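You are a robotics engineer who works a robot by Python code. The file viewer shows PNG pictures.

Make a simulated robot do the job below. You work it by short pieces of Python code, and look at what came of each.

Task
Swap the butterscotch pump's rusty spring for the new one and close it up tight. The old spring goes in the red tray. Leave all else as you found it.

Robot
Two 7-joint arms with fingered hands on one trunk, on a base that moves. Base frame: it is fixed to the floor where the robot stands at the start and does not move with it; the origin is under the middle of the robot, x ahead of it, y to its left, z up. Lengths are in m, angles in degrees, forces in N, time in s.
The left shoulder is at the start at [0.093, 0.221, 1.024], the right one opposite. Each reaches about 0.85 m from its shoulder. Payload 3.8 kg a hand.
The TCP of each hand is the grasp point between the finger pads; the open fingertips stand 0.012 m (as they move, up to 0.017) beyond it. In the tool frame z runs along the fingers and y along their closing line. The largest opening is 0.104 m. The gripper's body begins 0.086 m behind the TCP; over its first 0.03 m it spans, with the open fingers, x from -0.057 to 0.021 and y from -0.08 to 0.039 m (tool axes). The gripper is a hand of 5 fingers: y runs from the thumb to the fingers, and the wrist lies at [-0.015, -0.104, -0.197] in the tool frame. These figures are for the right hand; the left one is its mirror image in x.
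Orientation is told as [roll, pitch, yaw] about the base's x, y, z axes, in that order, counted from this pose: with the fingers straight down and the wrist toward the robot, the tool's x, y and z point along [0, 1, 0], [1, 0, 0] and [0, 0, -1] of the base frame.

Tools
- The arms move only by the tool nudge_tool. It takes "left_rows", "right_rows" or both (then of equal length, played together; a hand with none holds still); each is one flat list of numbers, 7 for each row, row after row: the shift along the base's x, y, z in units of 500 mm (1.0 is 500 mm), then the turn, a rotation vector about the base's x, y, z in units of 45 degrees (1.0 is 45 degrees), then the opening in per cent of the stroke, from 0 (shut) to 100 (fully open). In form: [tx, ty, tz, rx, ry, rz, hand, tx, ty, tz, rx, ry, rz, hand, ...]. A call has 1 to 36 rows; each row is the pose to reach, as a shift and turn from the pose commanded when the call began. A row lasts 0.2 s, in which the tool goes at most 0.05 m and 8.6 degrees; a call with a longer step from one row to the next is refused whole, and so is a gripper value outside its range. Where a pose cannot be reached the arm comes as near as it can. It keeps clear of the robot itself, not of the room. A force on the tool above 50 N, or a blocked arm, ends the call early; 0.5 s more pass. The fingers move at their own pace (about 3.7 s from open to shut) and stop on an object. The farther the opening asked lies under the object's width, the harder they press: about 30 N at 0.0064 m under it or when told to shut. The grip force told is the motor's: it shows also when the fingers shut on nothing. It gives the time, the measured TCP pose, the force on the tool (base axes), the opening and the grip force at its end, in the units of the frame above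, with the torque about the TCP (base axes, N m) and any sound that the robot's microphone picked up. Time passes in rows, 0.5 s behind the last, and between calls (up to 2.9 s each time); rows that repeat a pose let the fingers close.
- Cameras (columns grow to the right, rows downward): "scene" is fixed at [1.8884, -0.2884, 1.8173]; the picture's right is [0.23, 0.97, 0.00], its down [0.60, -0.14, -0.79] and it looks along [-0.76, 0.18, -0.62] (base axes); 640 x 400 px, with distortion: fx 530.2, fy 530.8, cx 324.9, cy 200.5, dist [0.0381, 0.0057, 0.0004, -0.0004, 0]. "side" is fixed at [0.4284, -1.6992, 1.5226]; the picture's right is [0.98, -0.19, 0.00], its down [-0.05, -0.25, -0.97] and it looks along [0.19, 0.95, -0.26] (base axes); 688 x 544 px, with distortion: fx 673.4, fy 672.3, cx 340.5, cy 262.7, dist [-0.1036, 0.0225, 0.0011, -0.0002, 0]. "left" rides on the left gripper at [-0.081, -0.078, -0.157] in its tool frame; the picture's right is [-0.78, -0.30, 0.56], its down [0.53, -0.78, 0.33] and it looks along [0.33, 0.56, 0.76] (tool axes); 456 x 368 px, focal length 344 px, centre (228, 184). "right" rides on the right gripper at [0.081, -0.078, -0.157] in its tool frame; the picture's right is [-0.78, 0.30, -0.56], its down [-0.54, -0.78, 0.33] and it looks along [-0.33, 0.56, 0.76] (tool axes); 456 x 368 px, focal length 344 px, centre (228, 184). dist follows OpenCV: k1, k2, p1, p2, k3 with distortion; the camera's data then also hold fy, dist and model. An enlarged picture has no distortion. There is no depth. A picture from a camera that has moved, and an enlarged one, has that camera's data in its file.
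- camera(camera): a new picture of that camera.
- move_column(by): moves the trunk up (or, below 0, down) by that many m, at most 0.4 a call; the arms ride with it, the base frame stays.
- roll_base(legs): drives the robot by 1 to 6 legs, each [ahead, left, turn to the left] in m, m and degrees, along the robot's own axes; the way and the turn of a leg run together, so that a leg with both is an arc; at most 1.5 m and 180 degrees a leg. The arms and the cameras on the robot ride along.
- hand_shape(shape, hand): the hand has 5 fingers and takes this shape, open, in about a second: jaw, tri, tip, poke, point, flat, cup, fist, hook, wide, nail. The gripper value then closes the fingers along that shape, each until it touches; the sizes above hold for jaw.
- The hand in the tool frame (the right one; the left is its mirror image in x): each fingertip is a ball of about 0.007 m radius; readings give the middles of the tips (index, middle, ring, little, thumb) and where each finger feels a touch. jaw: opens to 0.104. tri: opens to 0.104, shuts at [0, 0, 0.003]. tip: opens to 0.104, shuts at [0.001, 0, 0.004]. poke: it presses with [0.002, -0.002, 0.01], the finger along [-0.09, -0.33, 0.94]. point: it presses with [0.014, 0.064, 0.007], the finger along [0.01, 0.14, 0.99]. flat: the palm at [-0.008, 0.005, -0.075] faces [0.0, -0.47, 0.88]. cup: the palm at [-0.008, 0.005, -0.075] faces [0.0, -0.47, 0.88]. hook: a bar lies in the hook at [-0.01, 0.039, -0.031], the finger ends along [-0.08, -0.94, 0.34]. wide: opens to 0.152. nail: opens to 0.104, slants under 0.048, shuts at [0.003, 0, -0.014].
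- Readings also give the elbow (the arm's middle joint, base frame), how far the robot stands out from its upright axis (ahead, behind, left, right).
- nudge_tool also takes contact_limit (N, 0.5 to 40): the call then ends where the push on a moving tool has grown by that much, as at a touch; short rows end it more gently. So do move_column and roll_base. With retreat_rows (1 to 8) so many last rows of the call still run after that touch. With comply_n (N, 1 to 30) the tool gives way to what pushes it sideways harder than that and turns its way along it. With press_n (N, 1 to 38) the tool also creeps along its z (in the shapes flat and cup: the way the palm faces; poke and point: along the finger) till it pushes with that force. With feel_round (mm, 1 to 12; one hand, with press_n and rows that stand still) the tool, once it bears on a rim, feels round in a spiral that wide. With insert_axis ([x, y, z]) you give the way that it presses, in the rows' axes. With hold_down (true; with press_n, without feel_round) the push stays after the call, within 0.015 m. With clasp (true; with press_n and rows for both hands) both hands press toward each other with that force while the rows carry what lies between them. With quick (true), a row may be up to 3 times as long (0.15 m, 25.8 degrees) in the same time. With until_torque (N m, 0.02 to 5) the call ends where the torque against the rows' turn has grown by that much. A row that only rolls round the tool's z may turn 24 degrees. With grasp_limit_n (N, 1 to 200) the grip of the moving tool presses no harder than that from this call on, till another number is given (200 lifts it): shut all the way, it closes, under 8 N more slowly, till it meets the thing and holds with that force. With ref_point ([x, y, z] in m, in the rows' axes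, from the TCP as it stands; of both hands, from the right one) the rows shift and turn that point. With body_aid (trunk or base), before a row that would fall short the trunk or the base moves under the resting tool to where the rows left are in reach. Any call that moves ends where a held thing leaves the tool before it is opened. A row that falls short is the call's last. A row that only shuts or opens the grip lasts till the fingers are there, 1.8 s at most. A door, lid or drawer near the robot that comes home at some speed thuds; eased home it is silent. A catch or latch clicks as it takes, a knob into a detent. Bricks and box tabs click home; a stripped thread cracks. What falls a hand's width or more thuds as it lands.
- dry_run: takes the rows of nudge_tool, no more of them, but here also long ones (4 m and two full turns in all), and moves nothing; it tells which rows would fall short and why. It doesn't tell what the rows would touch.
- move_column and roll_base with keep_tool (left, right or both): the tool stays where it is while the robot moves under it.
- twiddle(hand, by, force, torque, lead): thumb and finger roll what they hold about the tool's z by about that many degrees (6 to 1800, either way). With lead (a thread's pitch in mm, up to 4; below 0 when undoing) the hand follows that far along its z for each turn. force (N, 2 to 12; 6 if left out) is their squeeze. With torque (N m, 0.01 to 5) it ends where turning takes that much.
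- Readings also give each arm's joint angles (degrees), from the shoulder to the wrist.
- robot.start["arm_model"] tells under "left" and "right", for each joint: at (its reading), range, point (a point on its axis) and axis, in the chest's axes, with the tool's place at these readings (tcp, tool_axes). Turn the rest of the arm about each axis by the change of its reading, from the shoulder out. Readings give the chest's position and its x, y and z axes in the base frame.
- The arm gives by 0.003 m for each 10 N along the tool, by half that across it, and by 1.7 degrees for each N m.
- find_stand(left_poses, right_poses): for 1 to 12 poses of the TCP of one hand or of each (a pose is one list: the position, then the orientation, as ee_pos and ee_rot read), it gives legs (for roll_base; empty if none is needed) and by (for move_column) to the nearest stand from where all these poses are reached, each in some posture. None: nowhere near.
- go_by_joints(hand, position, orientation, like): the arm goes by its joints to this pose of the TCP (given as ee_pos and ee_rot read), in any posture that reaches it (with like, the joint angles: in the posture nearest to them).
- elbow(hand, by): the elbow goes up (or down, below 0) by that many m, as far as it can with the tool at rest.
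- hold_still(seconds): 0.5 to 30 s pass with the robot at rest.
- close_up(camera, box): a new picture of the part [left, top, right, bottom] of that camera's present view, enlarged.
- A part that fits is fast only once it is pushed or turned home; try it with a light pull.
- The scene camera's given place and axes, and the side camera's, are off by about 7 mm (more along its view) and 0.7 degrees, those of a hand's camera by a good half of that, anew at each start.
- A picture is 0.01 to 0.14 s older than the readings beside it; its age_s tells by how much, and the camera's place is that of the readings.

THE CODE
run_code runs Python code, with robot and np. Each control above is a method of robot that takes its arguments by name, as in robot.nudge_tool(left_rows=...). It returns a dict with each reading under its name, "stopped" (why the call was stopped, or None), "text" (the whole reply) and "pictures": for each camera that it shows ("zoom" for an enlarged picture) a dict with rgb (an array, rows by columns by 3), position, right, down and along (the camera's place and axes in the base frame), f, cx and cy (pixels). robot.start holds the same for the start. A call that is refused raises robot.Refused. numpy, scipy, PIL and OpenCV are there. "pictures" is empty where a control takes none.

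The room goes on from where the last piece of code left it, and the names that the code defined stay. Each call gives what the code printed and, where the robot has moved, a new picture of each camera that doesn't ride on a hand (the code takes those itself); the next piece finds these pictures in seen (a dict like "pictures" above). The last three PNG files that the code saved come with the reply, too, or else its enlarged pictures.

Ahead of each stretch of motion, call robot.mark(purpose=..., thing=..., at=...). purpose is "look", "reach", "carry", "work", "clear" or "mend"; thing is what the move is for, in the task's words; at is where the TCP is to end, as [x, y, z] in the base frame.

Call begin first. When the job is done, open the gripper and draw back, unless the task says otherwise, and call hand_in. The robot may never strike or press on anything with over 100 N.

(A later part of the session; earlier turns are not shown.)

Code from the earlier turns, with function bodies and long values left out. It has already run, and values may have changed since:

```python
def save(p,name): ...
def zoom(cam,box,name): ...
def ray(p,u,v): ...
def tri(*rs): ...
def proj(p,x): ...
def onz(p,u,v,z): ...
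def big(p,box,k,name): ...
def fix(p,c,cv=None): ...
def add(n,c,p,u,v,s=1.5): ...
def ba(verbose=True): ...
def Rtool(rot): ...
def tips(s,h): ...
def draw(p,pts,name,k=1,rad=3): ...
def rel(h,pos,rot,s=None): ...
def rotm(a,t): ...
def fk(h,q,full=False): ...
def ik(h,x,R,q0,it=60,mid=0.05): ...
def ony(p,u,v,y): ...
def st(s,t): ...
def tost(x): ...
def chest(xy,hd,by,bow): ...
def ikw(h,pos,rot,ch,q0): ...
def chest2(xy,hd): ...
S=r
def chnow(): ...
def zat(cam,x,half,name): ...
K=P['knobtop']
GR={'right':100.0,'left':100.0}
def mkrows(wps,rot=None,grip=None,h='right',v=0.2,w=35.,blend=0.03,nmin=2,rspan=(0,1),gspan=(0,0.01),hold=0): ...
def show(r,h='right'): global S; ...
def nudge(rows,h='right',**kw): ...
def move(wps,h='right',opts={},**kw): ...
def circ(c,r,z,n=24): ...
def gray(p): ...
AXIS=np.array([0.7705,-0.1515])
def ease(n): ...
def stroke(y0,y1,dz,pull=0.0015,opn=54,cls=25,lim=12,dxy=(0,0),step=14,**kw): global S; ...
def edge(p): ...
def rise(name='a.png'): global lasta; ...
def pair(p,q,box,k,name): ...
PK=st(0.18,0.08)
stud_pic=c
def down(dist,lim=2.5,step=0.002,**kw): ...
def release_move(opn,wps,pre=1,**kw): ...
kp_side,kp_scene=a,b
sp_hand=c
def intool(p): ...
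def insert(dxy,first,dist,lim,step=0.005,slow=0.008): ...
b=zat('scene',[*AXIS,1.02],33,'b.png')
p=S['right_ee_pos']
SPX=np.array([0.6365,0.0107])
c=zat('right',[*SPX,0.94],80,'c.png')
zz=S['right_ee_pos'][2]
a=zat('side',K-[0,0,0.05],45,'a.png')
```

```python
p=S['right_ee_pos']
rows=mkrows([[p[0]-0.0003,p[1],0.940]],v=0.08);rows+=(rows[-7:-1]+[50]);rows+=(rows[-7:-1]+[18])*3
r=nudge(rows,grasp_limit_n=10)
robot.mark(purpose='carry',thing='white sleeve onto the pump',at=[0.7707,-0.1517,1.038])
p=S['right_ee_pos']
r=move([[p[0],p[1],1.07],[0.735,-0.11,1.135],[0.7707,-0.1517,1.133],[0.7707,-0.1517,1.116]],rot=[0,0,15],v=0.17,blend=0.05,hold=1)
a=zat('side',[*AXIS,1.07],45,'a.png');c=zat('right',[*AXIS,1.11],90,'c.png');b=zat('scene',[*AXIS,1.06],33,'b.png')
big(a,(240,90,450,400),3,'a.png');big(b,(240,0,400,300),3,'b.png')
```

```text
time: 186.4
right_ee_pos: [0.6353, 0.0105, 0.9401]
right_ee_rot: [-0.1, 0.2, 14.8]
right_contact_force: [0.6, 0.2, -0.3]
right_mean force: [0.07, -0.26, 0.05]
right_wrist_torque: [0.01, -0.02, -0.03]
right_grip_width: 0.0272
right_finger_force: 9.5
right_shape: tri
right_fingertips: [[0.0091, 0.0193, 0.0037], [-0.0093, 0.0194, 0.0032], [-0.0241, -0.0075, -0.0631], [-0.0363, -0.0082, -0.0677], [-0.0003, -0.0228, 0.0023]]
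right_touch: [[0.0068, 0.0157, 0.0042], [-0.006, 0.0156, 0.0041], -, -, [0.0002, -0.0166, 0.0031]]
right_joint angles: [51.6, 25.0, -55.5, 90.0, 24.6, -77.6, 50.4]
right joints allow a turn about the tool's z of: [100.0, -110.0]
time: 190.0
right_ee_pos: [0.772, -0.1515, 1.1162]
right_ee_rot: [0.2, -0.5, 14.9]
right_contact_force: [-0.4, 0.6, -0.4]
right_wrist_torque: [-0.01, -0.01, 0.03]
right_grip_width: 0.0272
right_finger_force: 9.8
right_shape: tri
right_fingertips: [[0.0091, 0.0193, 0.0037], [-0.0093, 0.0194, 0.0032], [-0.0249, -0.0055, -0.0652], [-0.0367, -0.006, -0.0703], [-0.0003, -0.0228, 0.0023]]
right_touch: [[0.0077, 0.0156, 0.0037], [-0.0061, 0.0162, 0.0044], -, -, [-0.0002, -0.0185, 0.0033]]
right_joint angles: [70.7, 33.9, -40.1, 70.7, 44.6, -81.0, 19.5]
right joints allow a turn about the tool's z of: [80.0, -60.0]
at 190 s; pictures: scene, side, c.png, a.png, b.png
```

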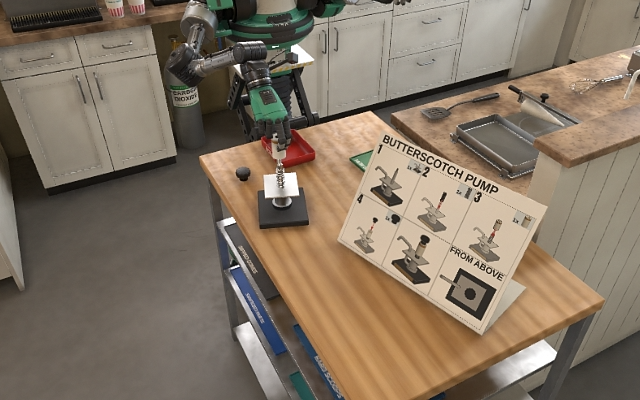

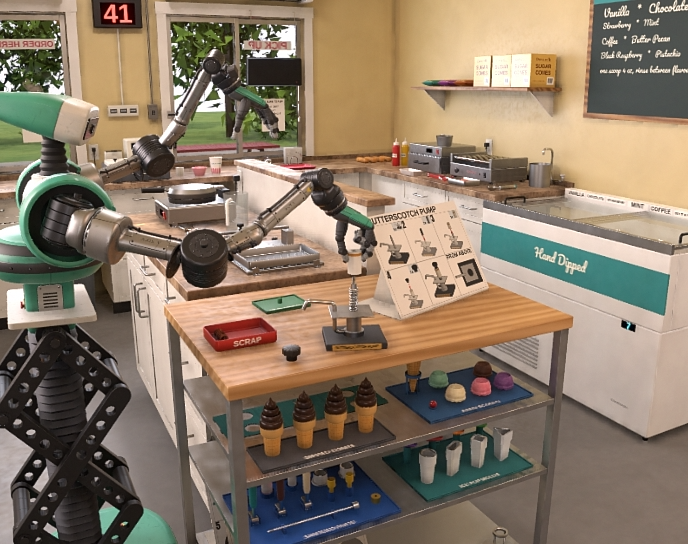

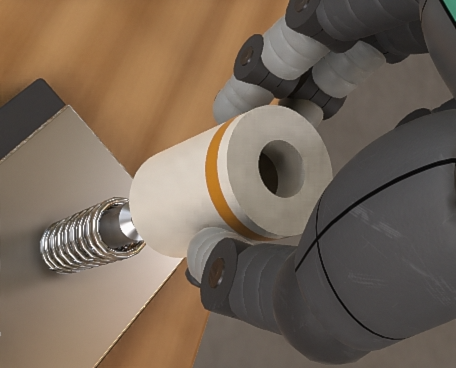

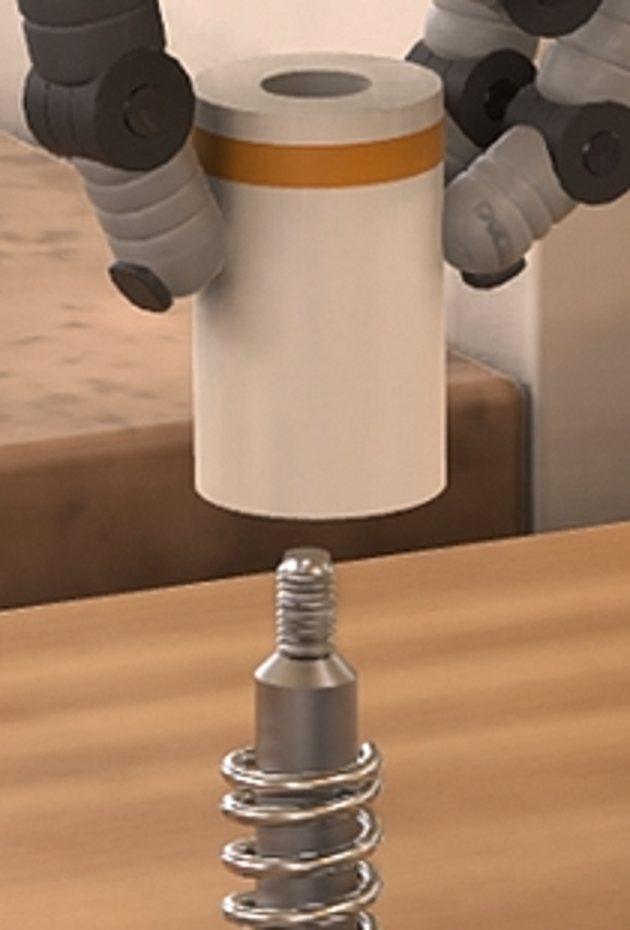

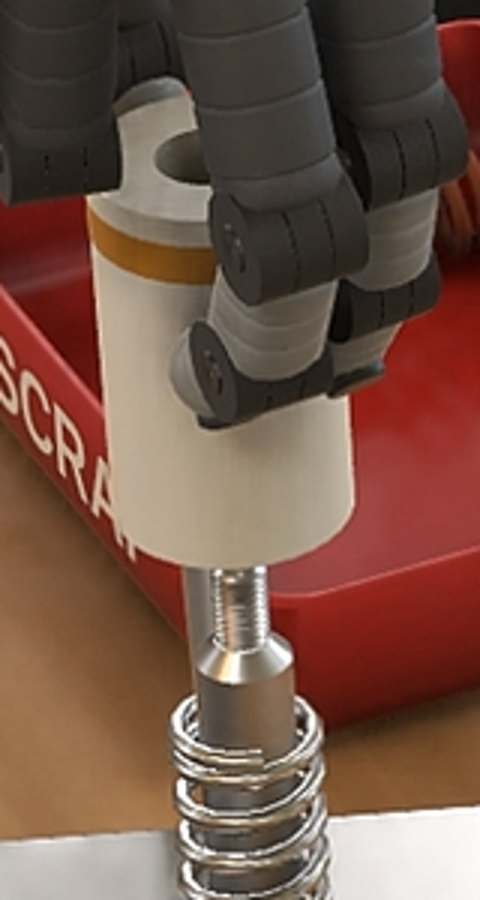

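```python
r=insert([-0.002,0.0006],0.008,0.083,3.0)
a=zat('side',K-[0,0,0.05],45,'a.png');pair(stud_pic,a,(250,160,440,420),3,'a.png');c=zat('right',[*AXIS,1.035],90,'c.png')
```

```text
time: 194.7
right_ee_pos: [0.7696, -0.1529, 1.0369]
right_ee_rot: [0.1, -0.4, 15.4]
right_contact_force: [0.1, -0.9, 1.9]
right_wrist_torque: [-0.03, -0.01, -0.01]
right_grip_width: 0.0277
right_finger_force: 9.7
right_shape: tri
right_fingertips: [[0.0095, 0.0202, 0.0037], [-0.0093, 0.0194, 0.0032], [-0.0249, -0.0055, -0.0652], [-0.0367, -0.006, -0.0703], [-0.0007, -0.0221, 0.0016]]
right_touch: [[0.0071, 0.0152, 0.0045], [-0.0066, 0.0155, 0.0045], -, -, [-0.001, -0.0163, 0.0026]]
right_joint angles: [61.8, 34.8, -40.5, 72.3, 42.5, -73.0, 20.5]
right joints allow a turn about the tool's z of: [80.0, -60.0]
stopped in row 20 (right hand): the force on the tool changed by as much as was asked; the commanded pose now lies on the row's line, as far along as the tool got
at 195 s; pictures: scene, side, a.png, c.png
```

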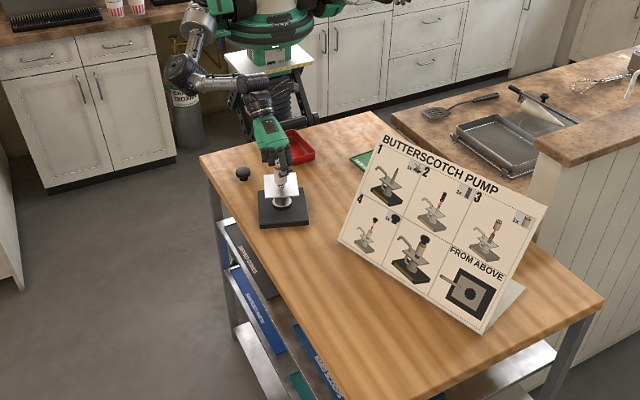

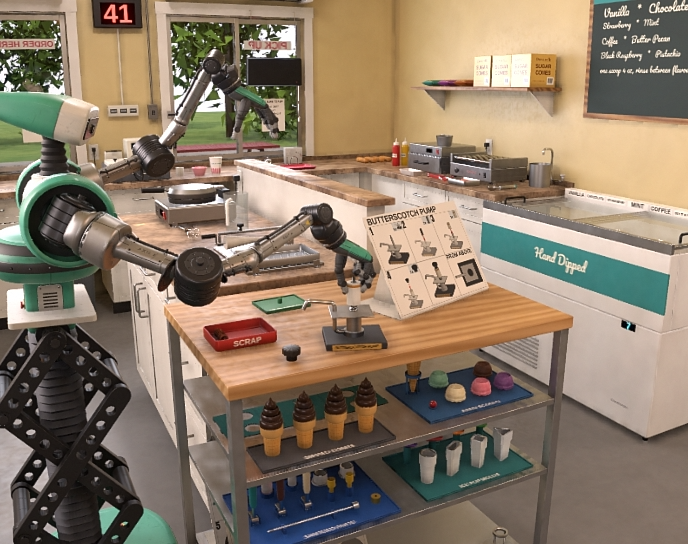

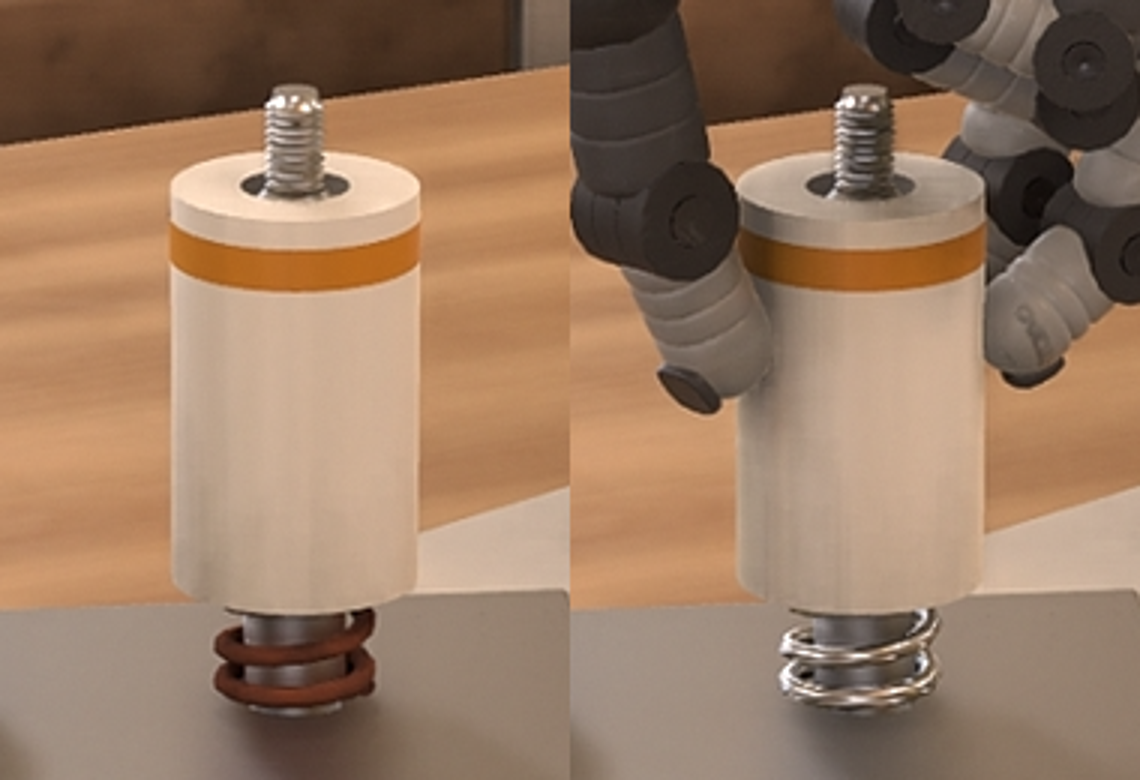

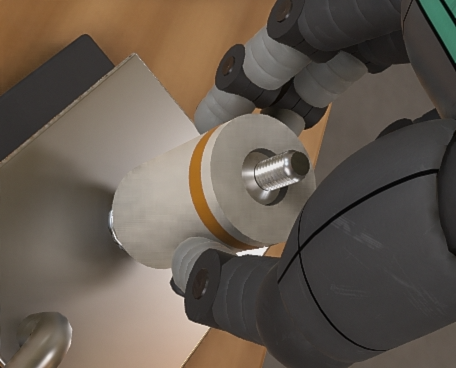

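```python
robot.mark(purpose='clear',thing='white sleeve',at=S['right_ee_pos'])
r=nudge([0,0,0,0,0,0,48])
KP,res=tri(ray(fix(kp_side,'side'),348,266),ray(fix(kp_scene,'scene'),316,201));print(KP,res)
KX=np.array([0.6025,-0.238])
p=S['right_ee_pos']
robot.mark(purpose='reach',thing='knob',at=[*map(float,KX),0.924])
r=move([[p[0],p[1],1.125],[*KX,1.085],[*KX,0.958]],rot=[0,0,15],grip=58,v=0.2,blend=0.045)
c=zat('right',[*KX,0.925],80,'c.png');zz=S['right_ee_pos'][2]
draw(intool(c),circ([0,-0.001],0.022,zz-0.9265)+circ([0,-0.001],0.013,zz-0.90),'c.png',2,2)
a=zat('side',[*PK,0.93],45,'a.png');T=tips(S,'right');draw(fix(a,'side'),[T[0],T[1],T[4]]+circ(S['right_ee_pos'],0.013,0.90),'a.png',1,2)
```

```text
time: 196.4
right_ee_pos: [0.7698, -0.153, 1.0364]
right_ee_rot: [0.1, -0.4, 15.4]
right_contact_force: [0.0, 0.3, -0.5]
right_mean force: [0.23, -0.03, 0.53]
right_wrist_torque: [-0.02, 0.02, -0.02]
right_grip_width: 0.0504
right_finger_force: 0.1
right_shape: tri
right_fingertips: [[0.0088, 0.0319, 0.0041], [-0.008, 0.0321, 0.0043], [-0.0252, -0.007, -0.0563], [-0.0368, -0.0077, -0.0633], [-0.0002, -0.0326, 0.003]]
right_joint angles: [61.7, 34.8, -40.5, 72.3, 42.5, -73.0, 20.5]
right joints allow a turn about the tool's z of: [80.0, -60.0]
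[ 0.6036 -0.2388  0.9313] [0.0006667605302169733, 0.00066676053021711]
time: 199.7
right_ee_pos: [0.602, -0.2347, 0.9591]
right_ee_rot: [0.2, 0.3, 14.6]
right_contact_force: [-0.7, -0.6, -0.6]
right_wrist_torque: [0.04, -0.01, 0.04]
right_grip_width: 0.0591
right_finger_force: 0.1
right_shape: tri
right_fingertips: [[0.009, 0.0368, 0.004], [-0.0081, 0.0365, 0.0043], [-0.0252, -0.007, -0.0563], [-0.0367, -0.0094, -0.0619], [0.0003, -0.0383, 0.0028]]
right_joint angles: [22.2, 67.8, -28.2, 116.7, 45.3, -63.8, 40.5]
right joints allow a turn about the tool's z of: [70.0, -200.0]
at 200 s; pictures: scene, side, c.png, a.png
```

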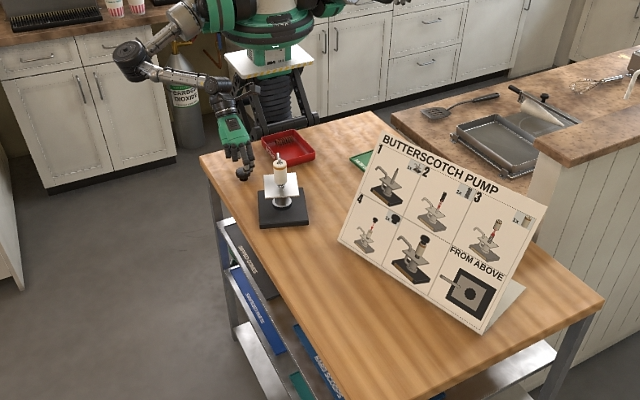

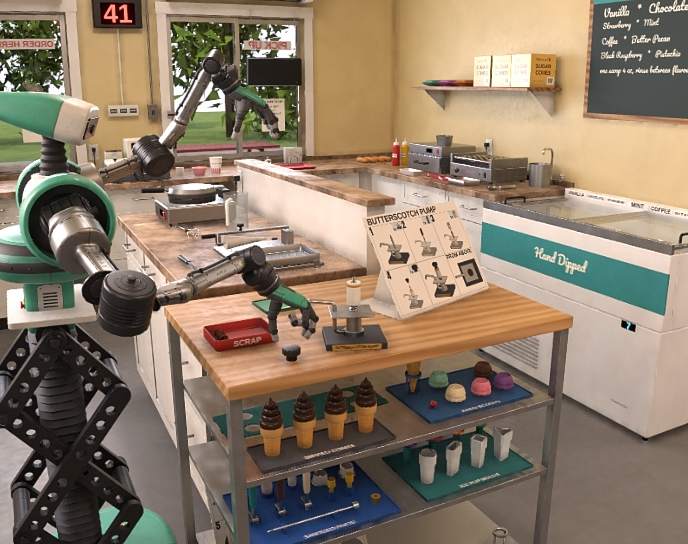

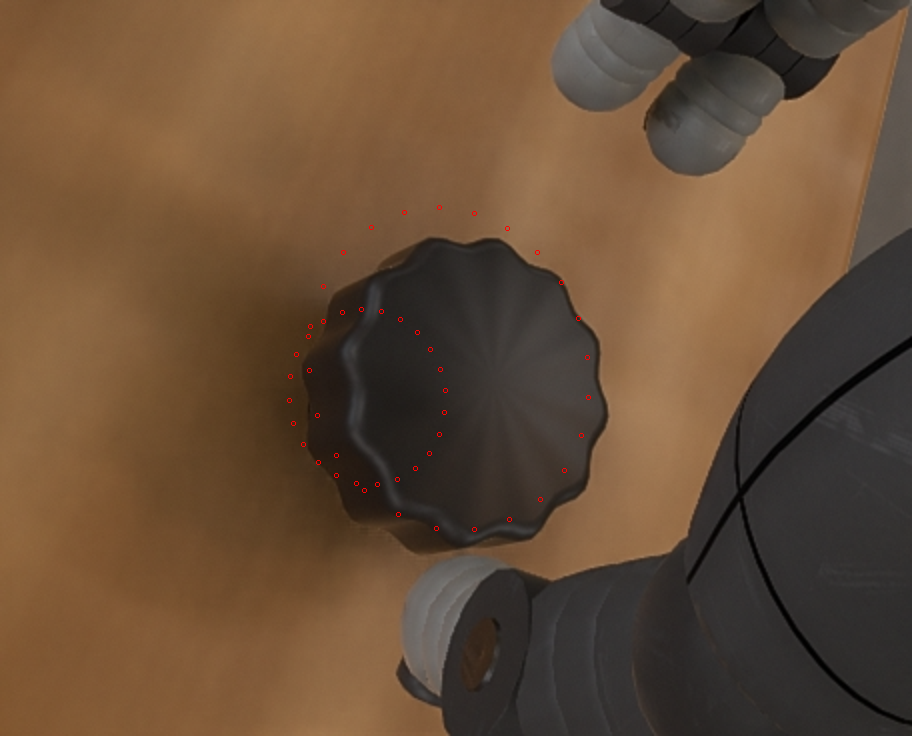

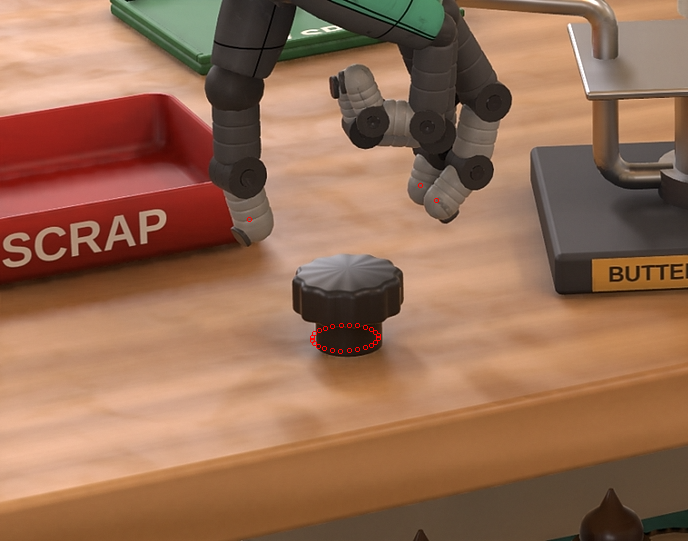

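```python
x=onz(intool(c),495/2,382/2,zz-0.9305);print(x)
off=Rtool(S['right_ee_rot'])@np.array([x[0],x[1]+0.0015,0]);print(off,np.array(S['right_ee_pos'])+off)
p=np.array(S['right_ee_pos'])+off
r=move([[p[0],p[1],0.945],[p[0],p[1],0.9242]],v=0.07,hold=1)
c=zat('right',[*KX,0.922],90,'c.png');zz=S['right_ee_pos'][2]
draw(intool(c),circ([0,-0.0015],0.022,zz-0.9275),'c.png',2,2)
a=zat('side',[*PK,0.93],45,'a.png');big(a,(220,170,480,390),3,'a.png')
```

```text
[-0.0046 -0.0022  0.0286]
[ 0.0005 -0.0046 -0.    ] [ 0.6025 -0.2393  0.9591]
time: 201.1
right_ee_pos: [0.6037, -0.2411, 0.9235]
right_ee_rot: [0.2, 0.3, 14.6]
right_contact_force: [0.6, 0.6, -0.5]
right_wrist_torque: [0.0, -0.01, -0.04]
right_grip_width: 0.0591
right_finger_force: 0.0
right_shape: tri
right_fingertips: [[0.009, 0.0368, 0.004], [-0.0081, 0.0365, 0.0043], [-0.0252, -0.007, -0.0563], [-0.0367, -0.0094, -0.0619], [0.0003, -0.0383, 0.0028]]
right_joint angles: [18.9, 66.7, -29.7, 113.9, 42.0, -59.1, 40.7]
right joints allow a turn about the tool's z of: [140.0, -190.0]
at 201 s; pictures: scene, side, c.png, a.png
```

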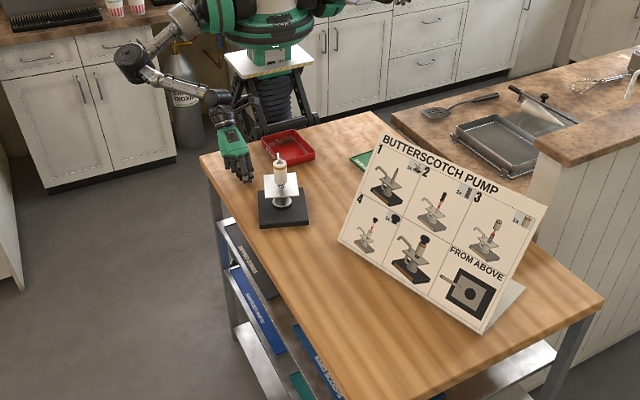

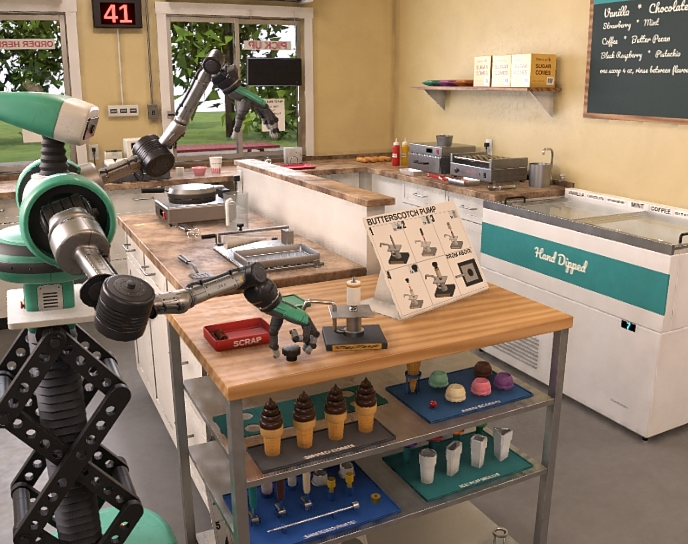

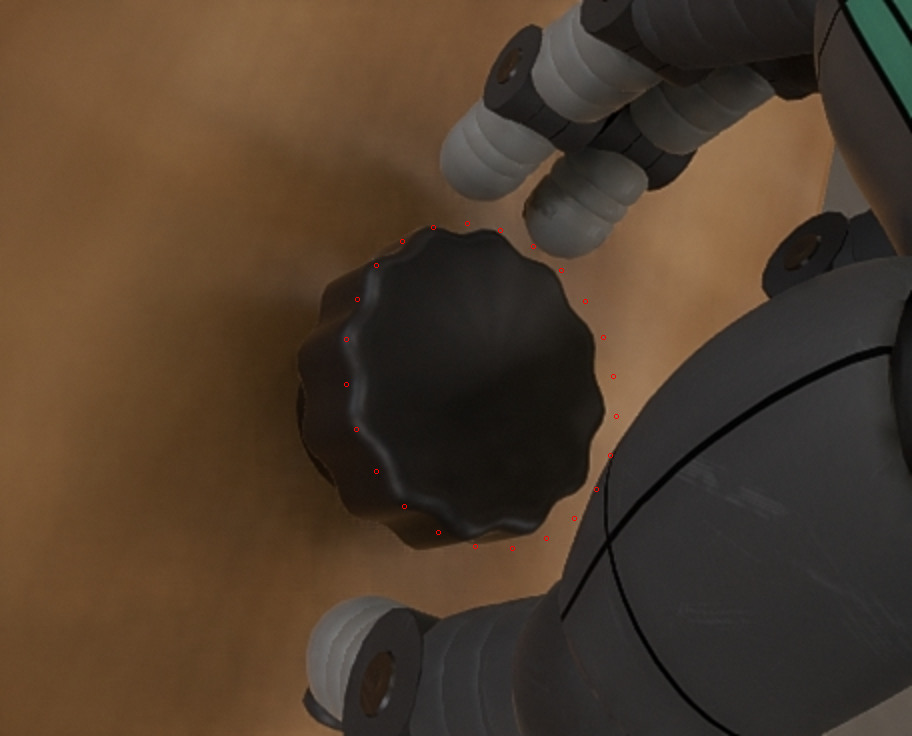

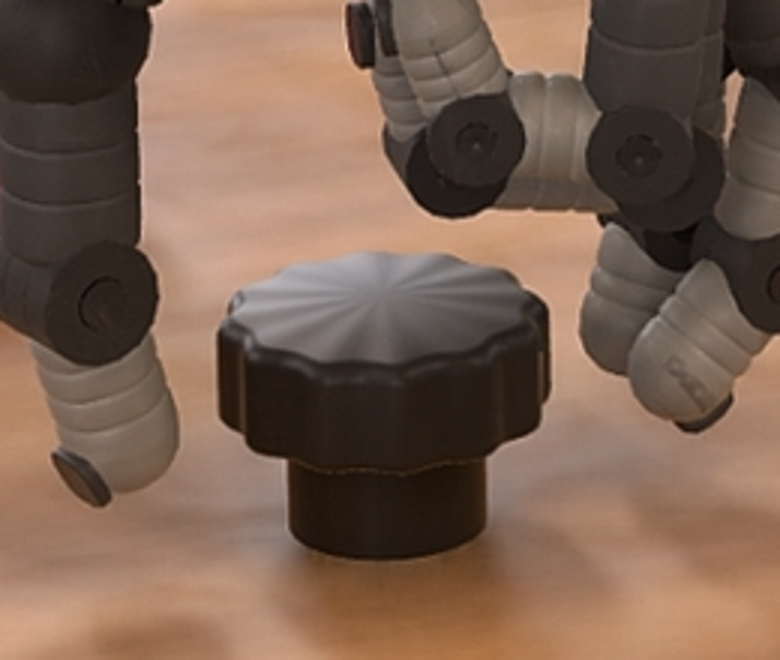

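```python
r=nudge([-0.0003/0.5,0.0005/0.5,0.002/0.5,0,0,0,25]*5,grasp_limit_n=12)
robot.mark(purpose='carry',thing='knob onto the stud',at=[0.7707,-0.151,1.083])
p=S['right_ee_pos']
r=move([[p[0],p[1],1.06],[0.73,-0.172,1.125],[0.7707,-0.151,1.12],[0.7707,-0.151,1.10]],rot=[0,0,60],v=0.17,blend=0.05,rspan=(0.2,0.85),hold=1)
a=zat('side',[*AXIS,1.07],45,'a.png');c=zat('right',[*AXIS,1.095],90,'c.png');b=zat('scene',[*AXIS,1.06],33,'b.png')
big(a,(240,140,450,360),4,'a.png');big(b,(220,50,420,270),4,'b.png')
```

```text
time: 202.5
right_ee_pos: [0.6022, -0.2416, 0.9259]
right_ee_rot: [0.1, 0.3, 14.6]
right_contact_force: [0.2, -0.9, -0.4]
right_mean force: [0.13, 0.03, 0.06]
right_wrist_torque: [-0.03, -0.02, 0.01]
right_grip_width: 0.0348
right_finger_force: 9.0
right_shape: tri
right_fingertips: [[0.0094, 0.0248, 0.0035], [-0.009, 0.0239, 0.0043], [-0.0253, -0.0077, -0.0597], [-0.0358, -0.0067, -0.0657], [0.0001, -0.0263, 0.0029]]
right_touch: [[0.0068, 0.0203, 0.0047], [-0.0058, 0.0189, 0.0035], -, -, [0.0003, -0.0218, 0.003]]
right_joint angles: [19.1, 66.8, -29.6, 114.3, 42.0, -59.5, 40.8]
right joints allow a turn about the tool's z of: [140.0, -190.0]
time: 206.2
right_ee_pos: [0.7718, -0.1514, 1.1004]
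right_ee_rot: [-0.1, 0.0, 60.0]
right_contact_force: [0.8, 0.0, 0.1]
right_wrist_torque: [-0.02, -0.02, 0.0]
right_grip_width: 0.0347
right_finger_force: 11.5
right_shape: tri
right_fingertips: [[0.008, 0.0244, 0.004], [-0.007, 0.023, 0.0036], [-0.0254, -0.0054, -0.0644], [-0.0367, -0.0058, -0.07], [-0.0006, -0.026, 0.0025]]
right_touch: [[0.007, 0.02, 0.004], [-0.0063, 0.0191, 0.0038], -, -, [-0.0009, -0.0211, 0.0028]]
right_joint angles: [75.9, 29.1, -36.2, 47.7, 69.9, -81.4, -39.0]
right joints allow a turn about the tool's z of: [130.0, -10.0]
at 206 s; pictures: scene, side, c.png, a.png, b.png
```

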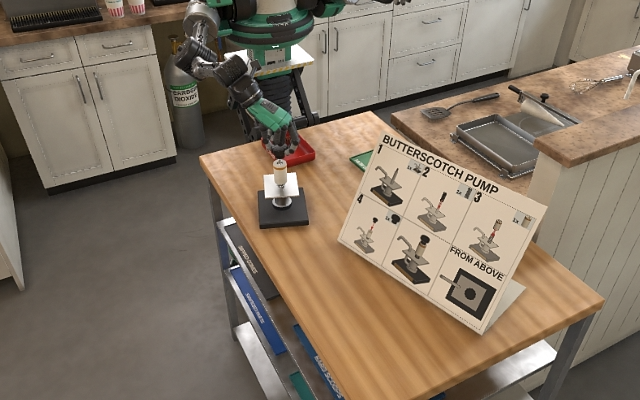

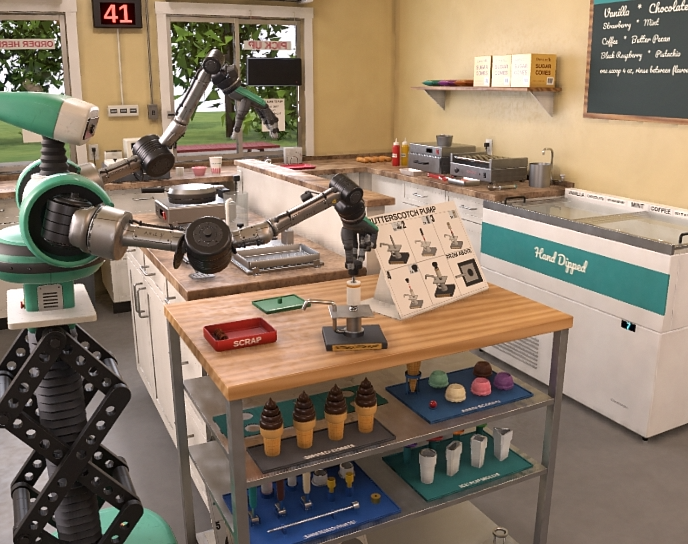

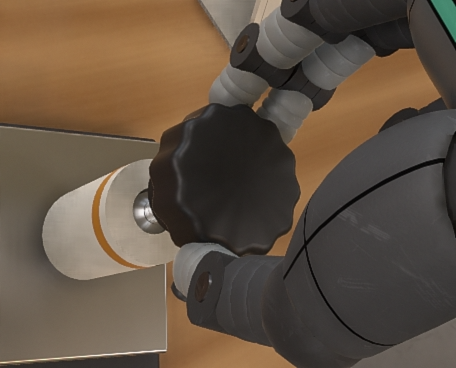

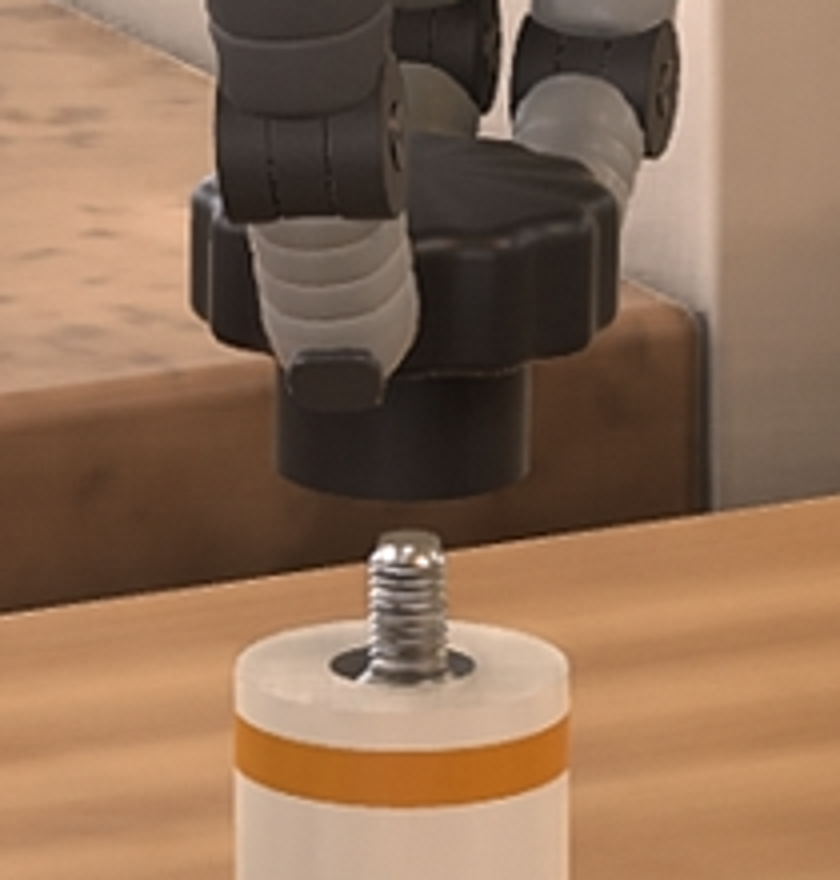

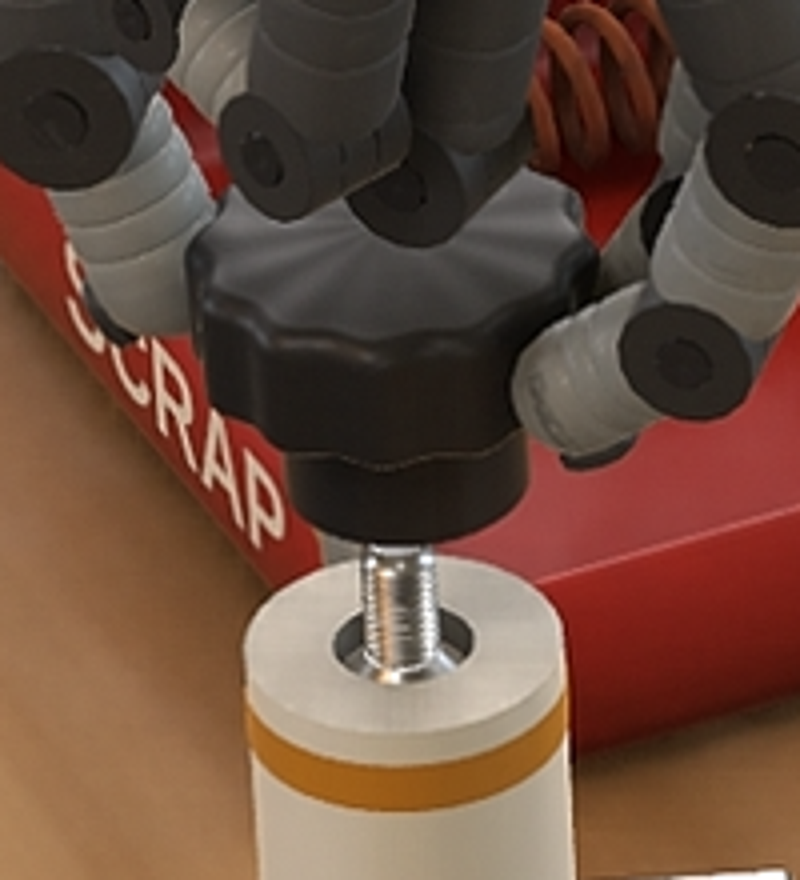

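```python
r=insert([0.0,-0.0014],0.004,0.021,3.0,step=0.002)
print('rise',rise());b=zat('scene',[*AXIS,1.06],33,'b.png');big(b,(220,50,420,270),4,'b.png')
```

```text
time: 208.9
right_ee_pos: [0.7709, -0.151, 1.0824]
right_ee_rot: [-0.1, 0.0, 60.0]
right_contact_force: [1.2, -0.7, 1.1]
right_wrist_torque: [-0.03, -0.05, 0.0]
right_grip_width: 0.0352
right_finger_force: 12.2
right_shape: tri
right_fingertips: [[0.008, 0.0244, 0.004], [-0.0084, 0.023, 0.0037], [-0.0254, -0.0054, -0.0644], [-0.0367, -0.0058, -0.07], [0.0002, -0.0258, 0.003]]
right_touch: [[0.0064, 0.0202, 0.004], [-0.0067, 0.019, 0.0043], -, -, [-0.0002, -0.0208, 0.0032]]
right_joint angles: [73.9, 29.4, -35.9, 48.3, 69.8, -80.0, -39.6]
right joints allow a turn about the tool's z of: [130.0, -10.0]
stopped in row 11 (right hand): the force on the tool changed by as much as was asked; the commanded pose now lies on the row's line, as far along as the tool got
rise 3.6650047
at 209 s; pictures: scene, side, a.png, b.png
```

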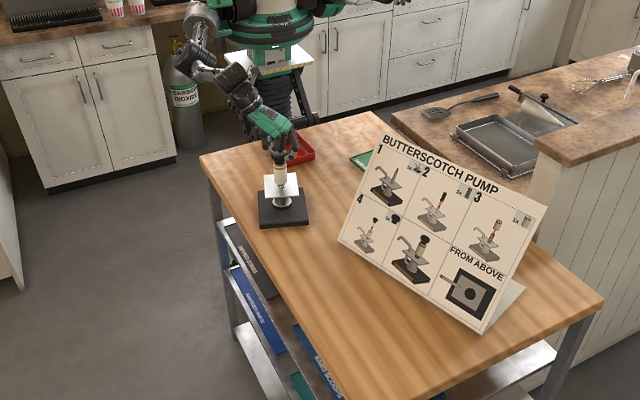

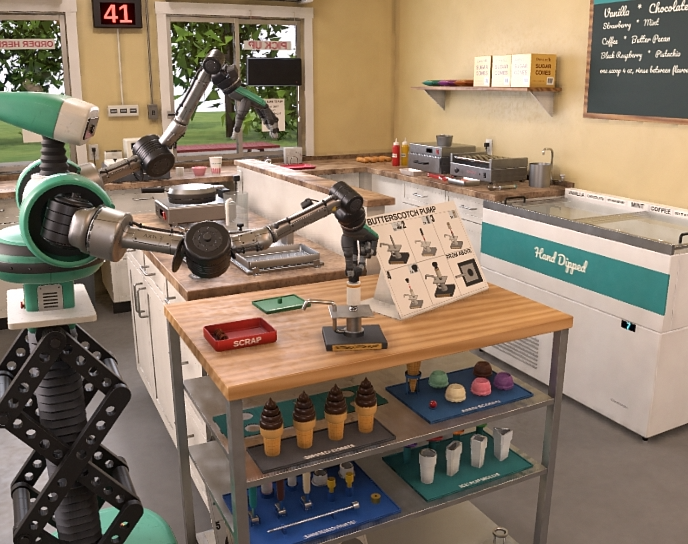

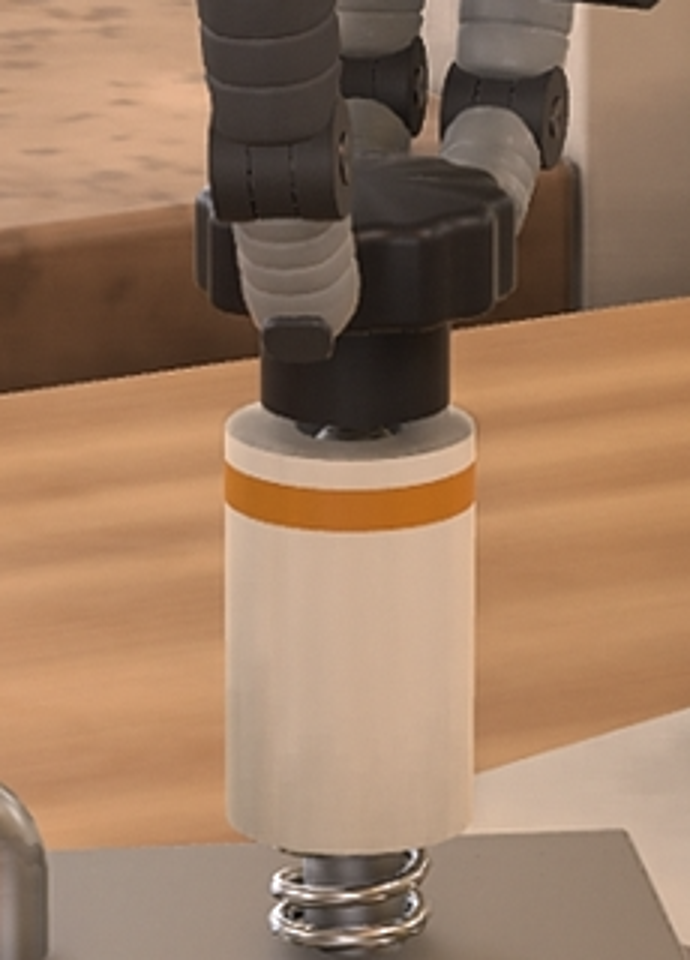

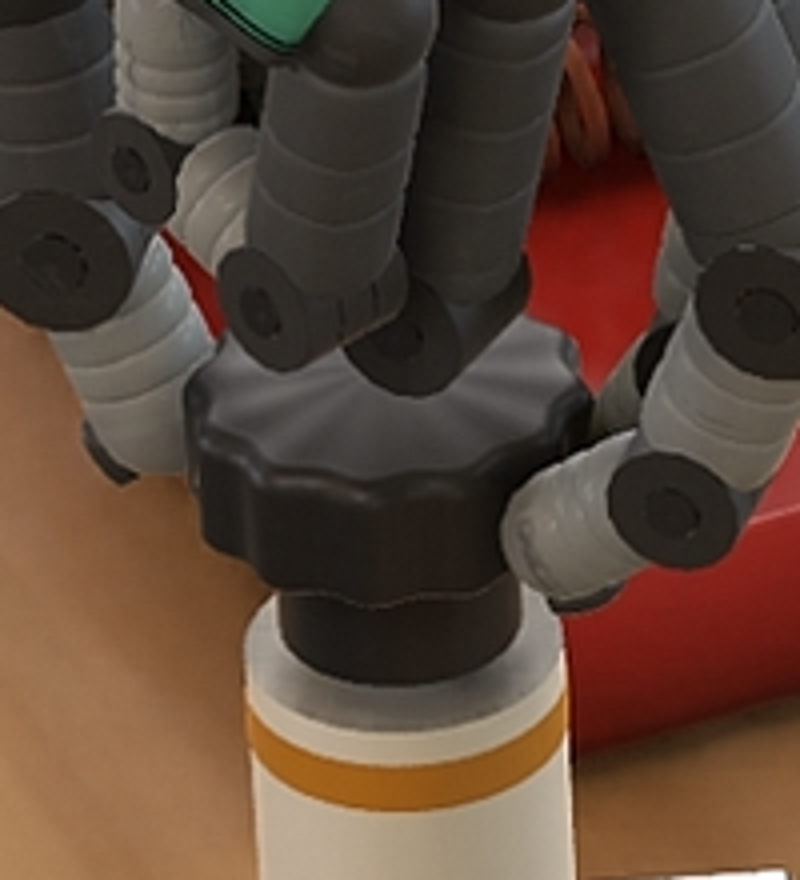

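```python
robot.mark(purpose='work',thing='knob of the butterscotch pump (screw on)',at=[*map(float,AXIS),1.079])
d=[0.0002/0.5,-0.0003/0.5,-0.0008/0.5]
rows=d+[0,0,0,25]
for u in ease(10): rows+=d+[0,0,-115*u/45,25]
r=nudge(rows,until_torque=0.3)
turned=115
print('rise',rise());b=zat('scene',[*AXIS,1.06],33,'b.png');big(b,(220,50,420,270),4,'b.png')
```

```text
time: 211.5
right_ee_pos: [0.7705, -0.1513, 1.0819]
right_ee_rot: [0.0, 0.0, -55.2]
right_contact_force: [-1.1, -1.7, 0.6]
right_wrist_torque: [-0.01, 0.0, -0.01]
right_grip_width: 0.0354
right_finger_force: 11.6
right_shape: tri
right_fingertips: [[0.008, 0.0244, 0.004], [-0.0084, 0.023, 0.0037], [-0.0254, -0.0054, -0.0644], [-0.0367, -0.0058, -0.07], [-0.0024, -0.0259, 0.0024]]
right_touch: [[0.0059, 0.0205, 0.0042], [-0.0074, 0.0194, 0.0042], -, -, [-0.0014, -0.0213, 0.0018]]
right_joint angles: [77.9, 14.2, -46.9, 47.3, 13.0, -104.5, 81.4]
right joints allow a turn about the tool's z of: [10.0, -130.0]
rise 3.23039
at 211 s; pictures: scene, side, a.png, b.png
```

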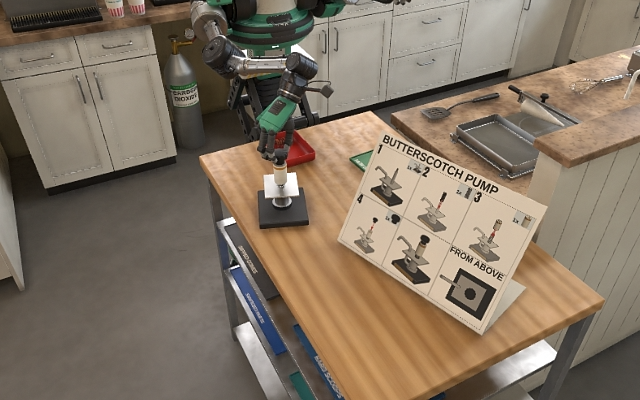

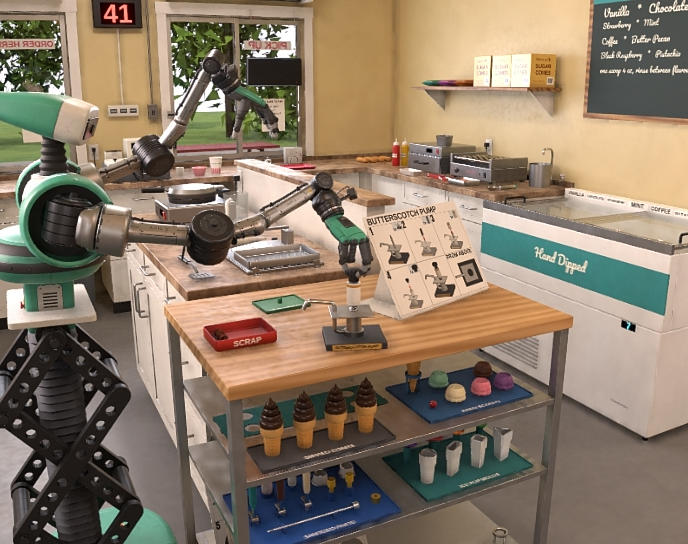

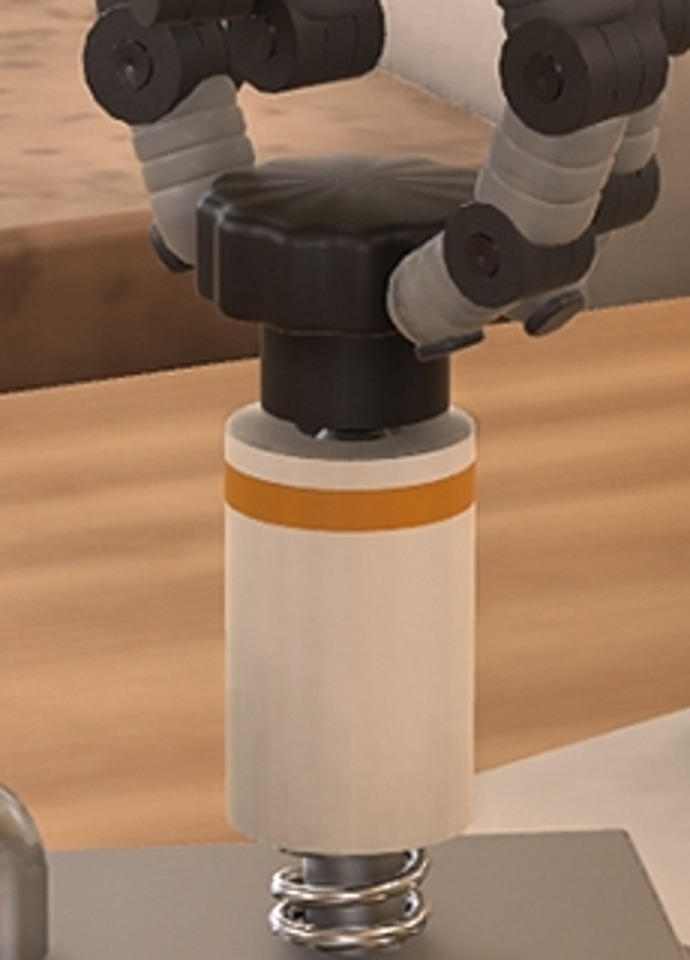

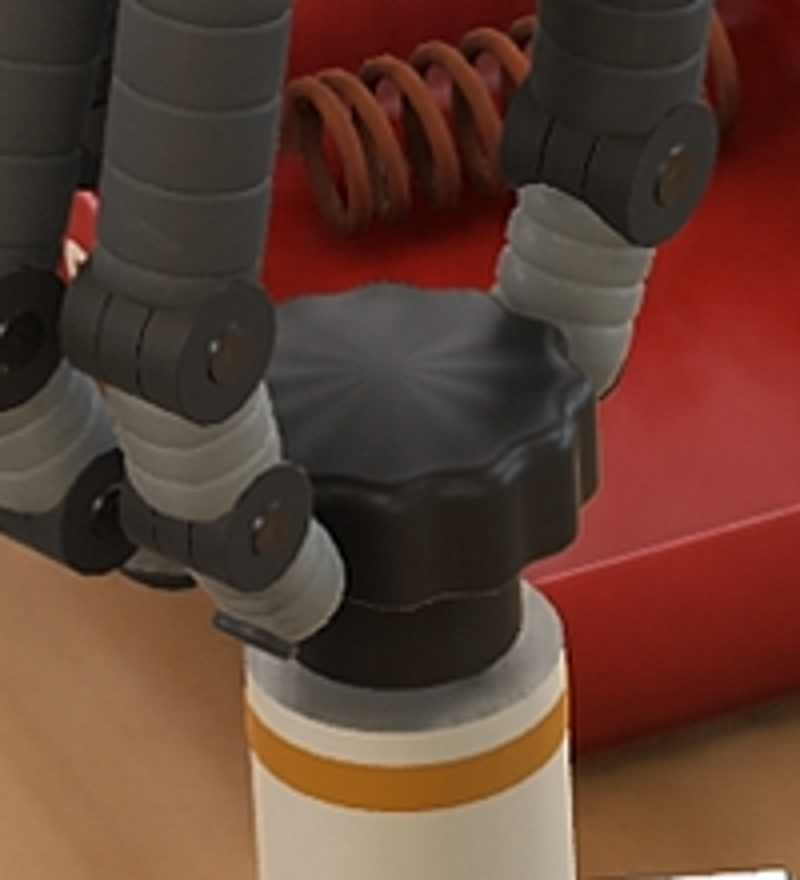

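```python
for i in range(7):
    r=stroke(60,-55,-0.0004,pull=0,dxy=(0,-0.0006) if i==0 else (0,0),until_torque=0.3)
    turned+=60-r['right_ee_rot'][2]
    h=rise();print(turned,'rise',h)
    if r['stopped'] or h<0.6: break
b=zoom('scene',[240,135,330,235],'b.png')
```

```text
217.7 [0.7715, -0.1533, 1.082] [0.0, -0.4, -54.6] F [-3.0, 1.4, -0.3] None T [0.0, 0.0, 0.03] w 0.0361 None []
229.6 rise 11.531295
223.9 [0.7704, -0.1512, 1.0803] [-0.1, 0.0, -55.4] F [-2.5, 1.0, -0.6] None T [-0.05, 0.01, 0.01] w 0.0352 None []
345.0 rise 10.600979
230.2 [0.7702, -0.1514, 1.0799] [0.1, 0.0, -54.6] F [0.8, -0.2, 0.5] None T [0.0, -0.03, 0.01] w 0.034 None []
459.6 rise 10.302376
236.5 [0.7707, -0.152, 1.0811] [-0.2, -0.2, -55.0] F [-2.7, 0.9, -0.5] None T [0.02, 0.0, 0.05] w 0.0352 None []
574.6 rise 7.439273
243.4 [0.7709, -0.1533, 1.0799] [0.0, -0.1, -54.9] F [-1.0, -1.7, -1.4] None T [0.03, 0.01, 0.03] w 0.0335 None []
689.5 rise 3.172987
249.6 [0.7724, -0.1519, 1.0801] [-0.2, -0.3, -55.2] F [-1.7, 0.4, 0.0] None T [-0.01, 0.0, 0.04] w 0.035 None []
804.7 rise 9.983044
255.9 [0.7703, -0.1527, 1.0798] [-0.1, -0.5, -55.3] F [-2.0, -1.6, -0.5] None T [0.0, 0.0, 0.0] w 0.0345 None []
920.0 rise 7.5086675
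at 256 s; pictures: scene, side, a.png, b.png
```

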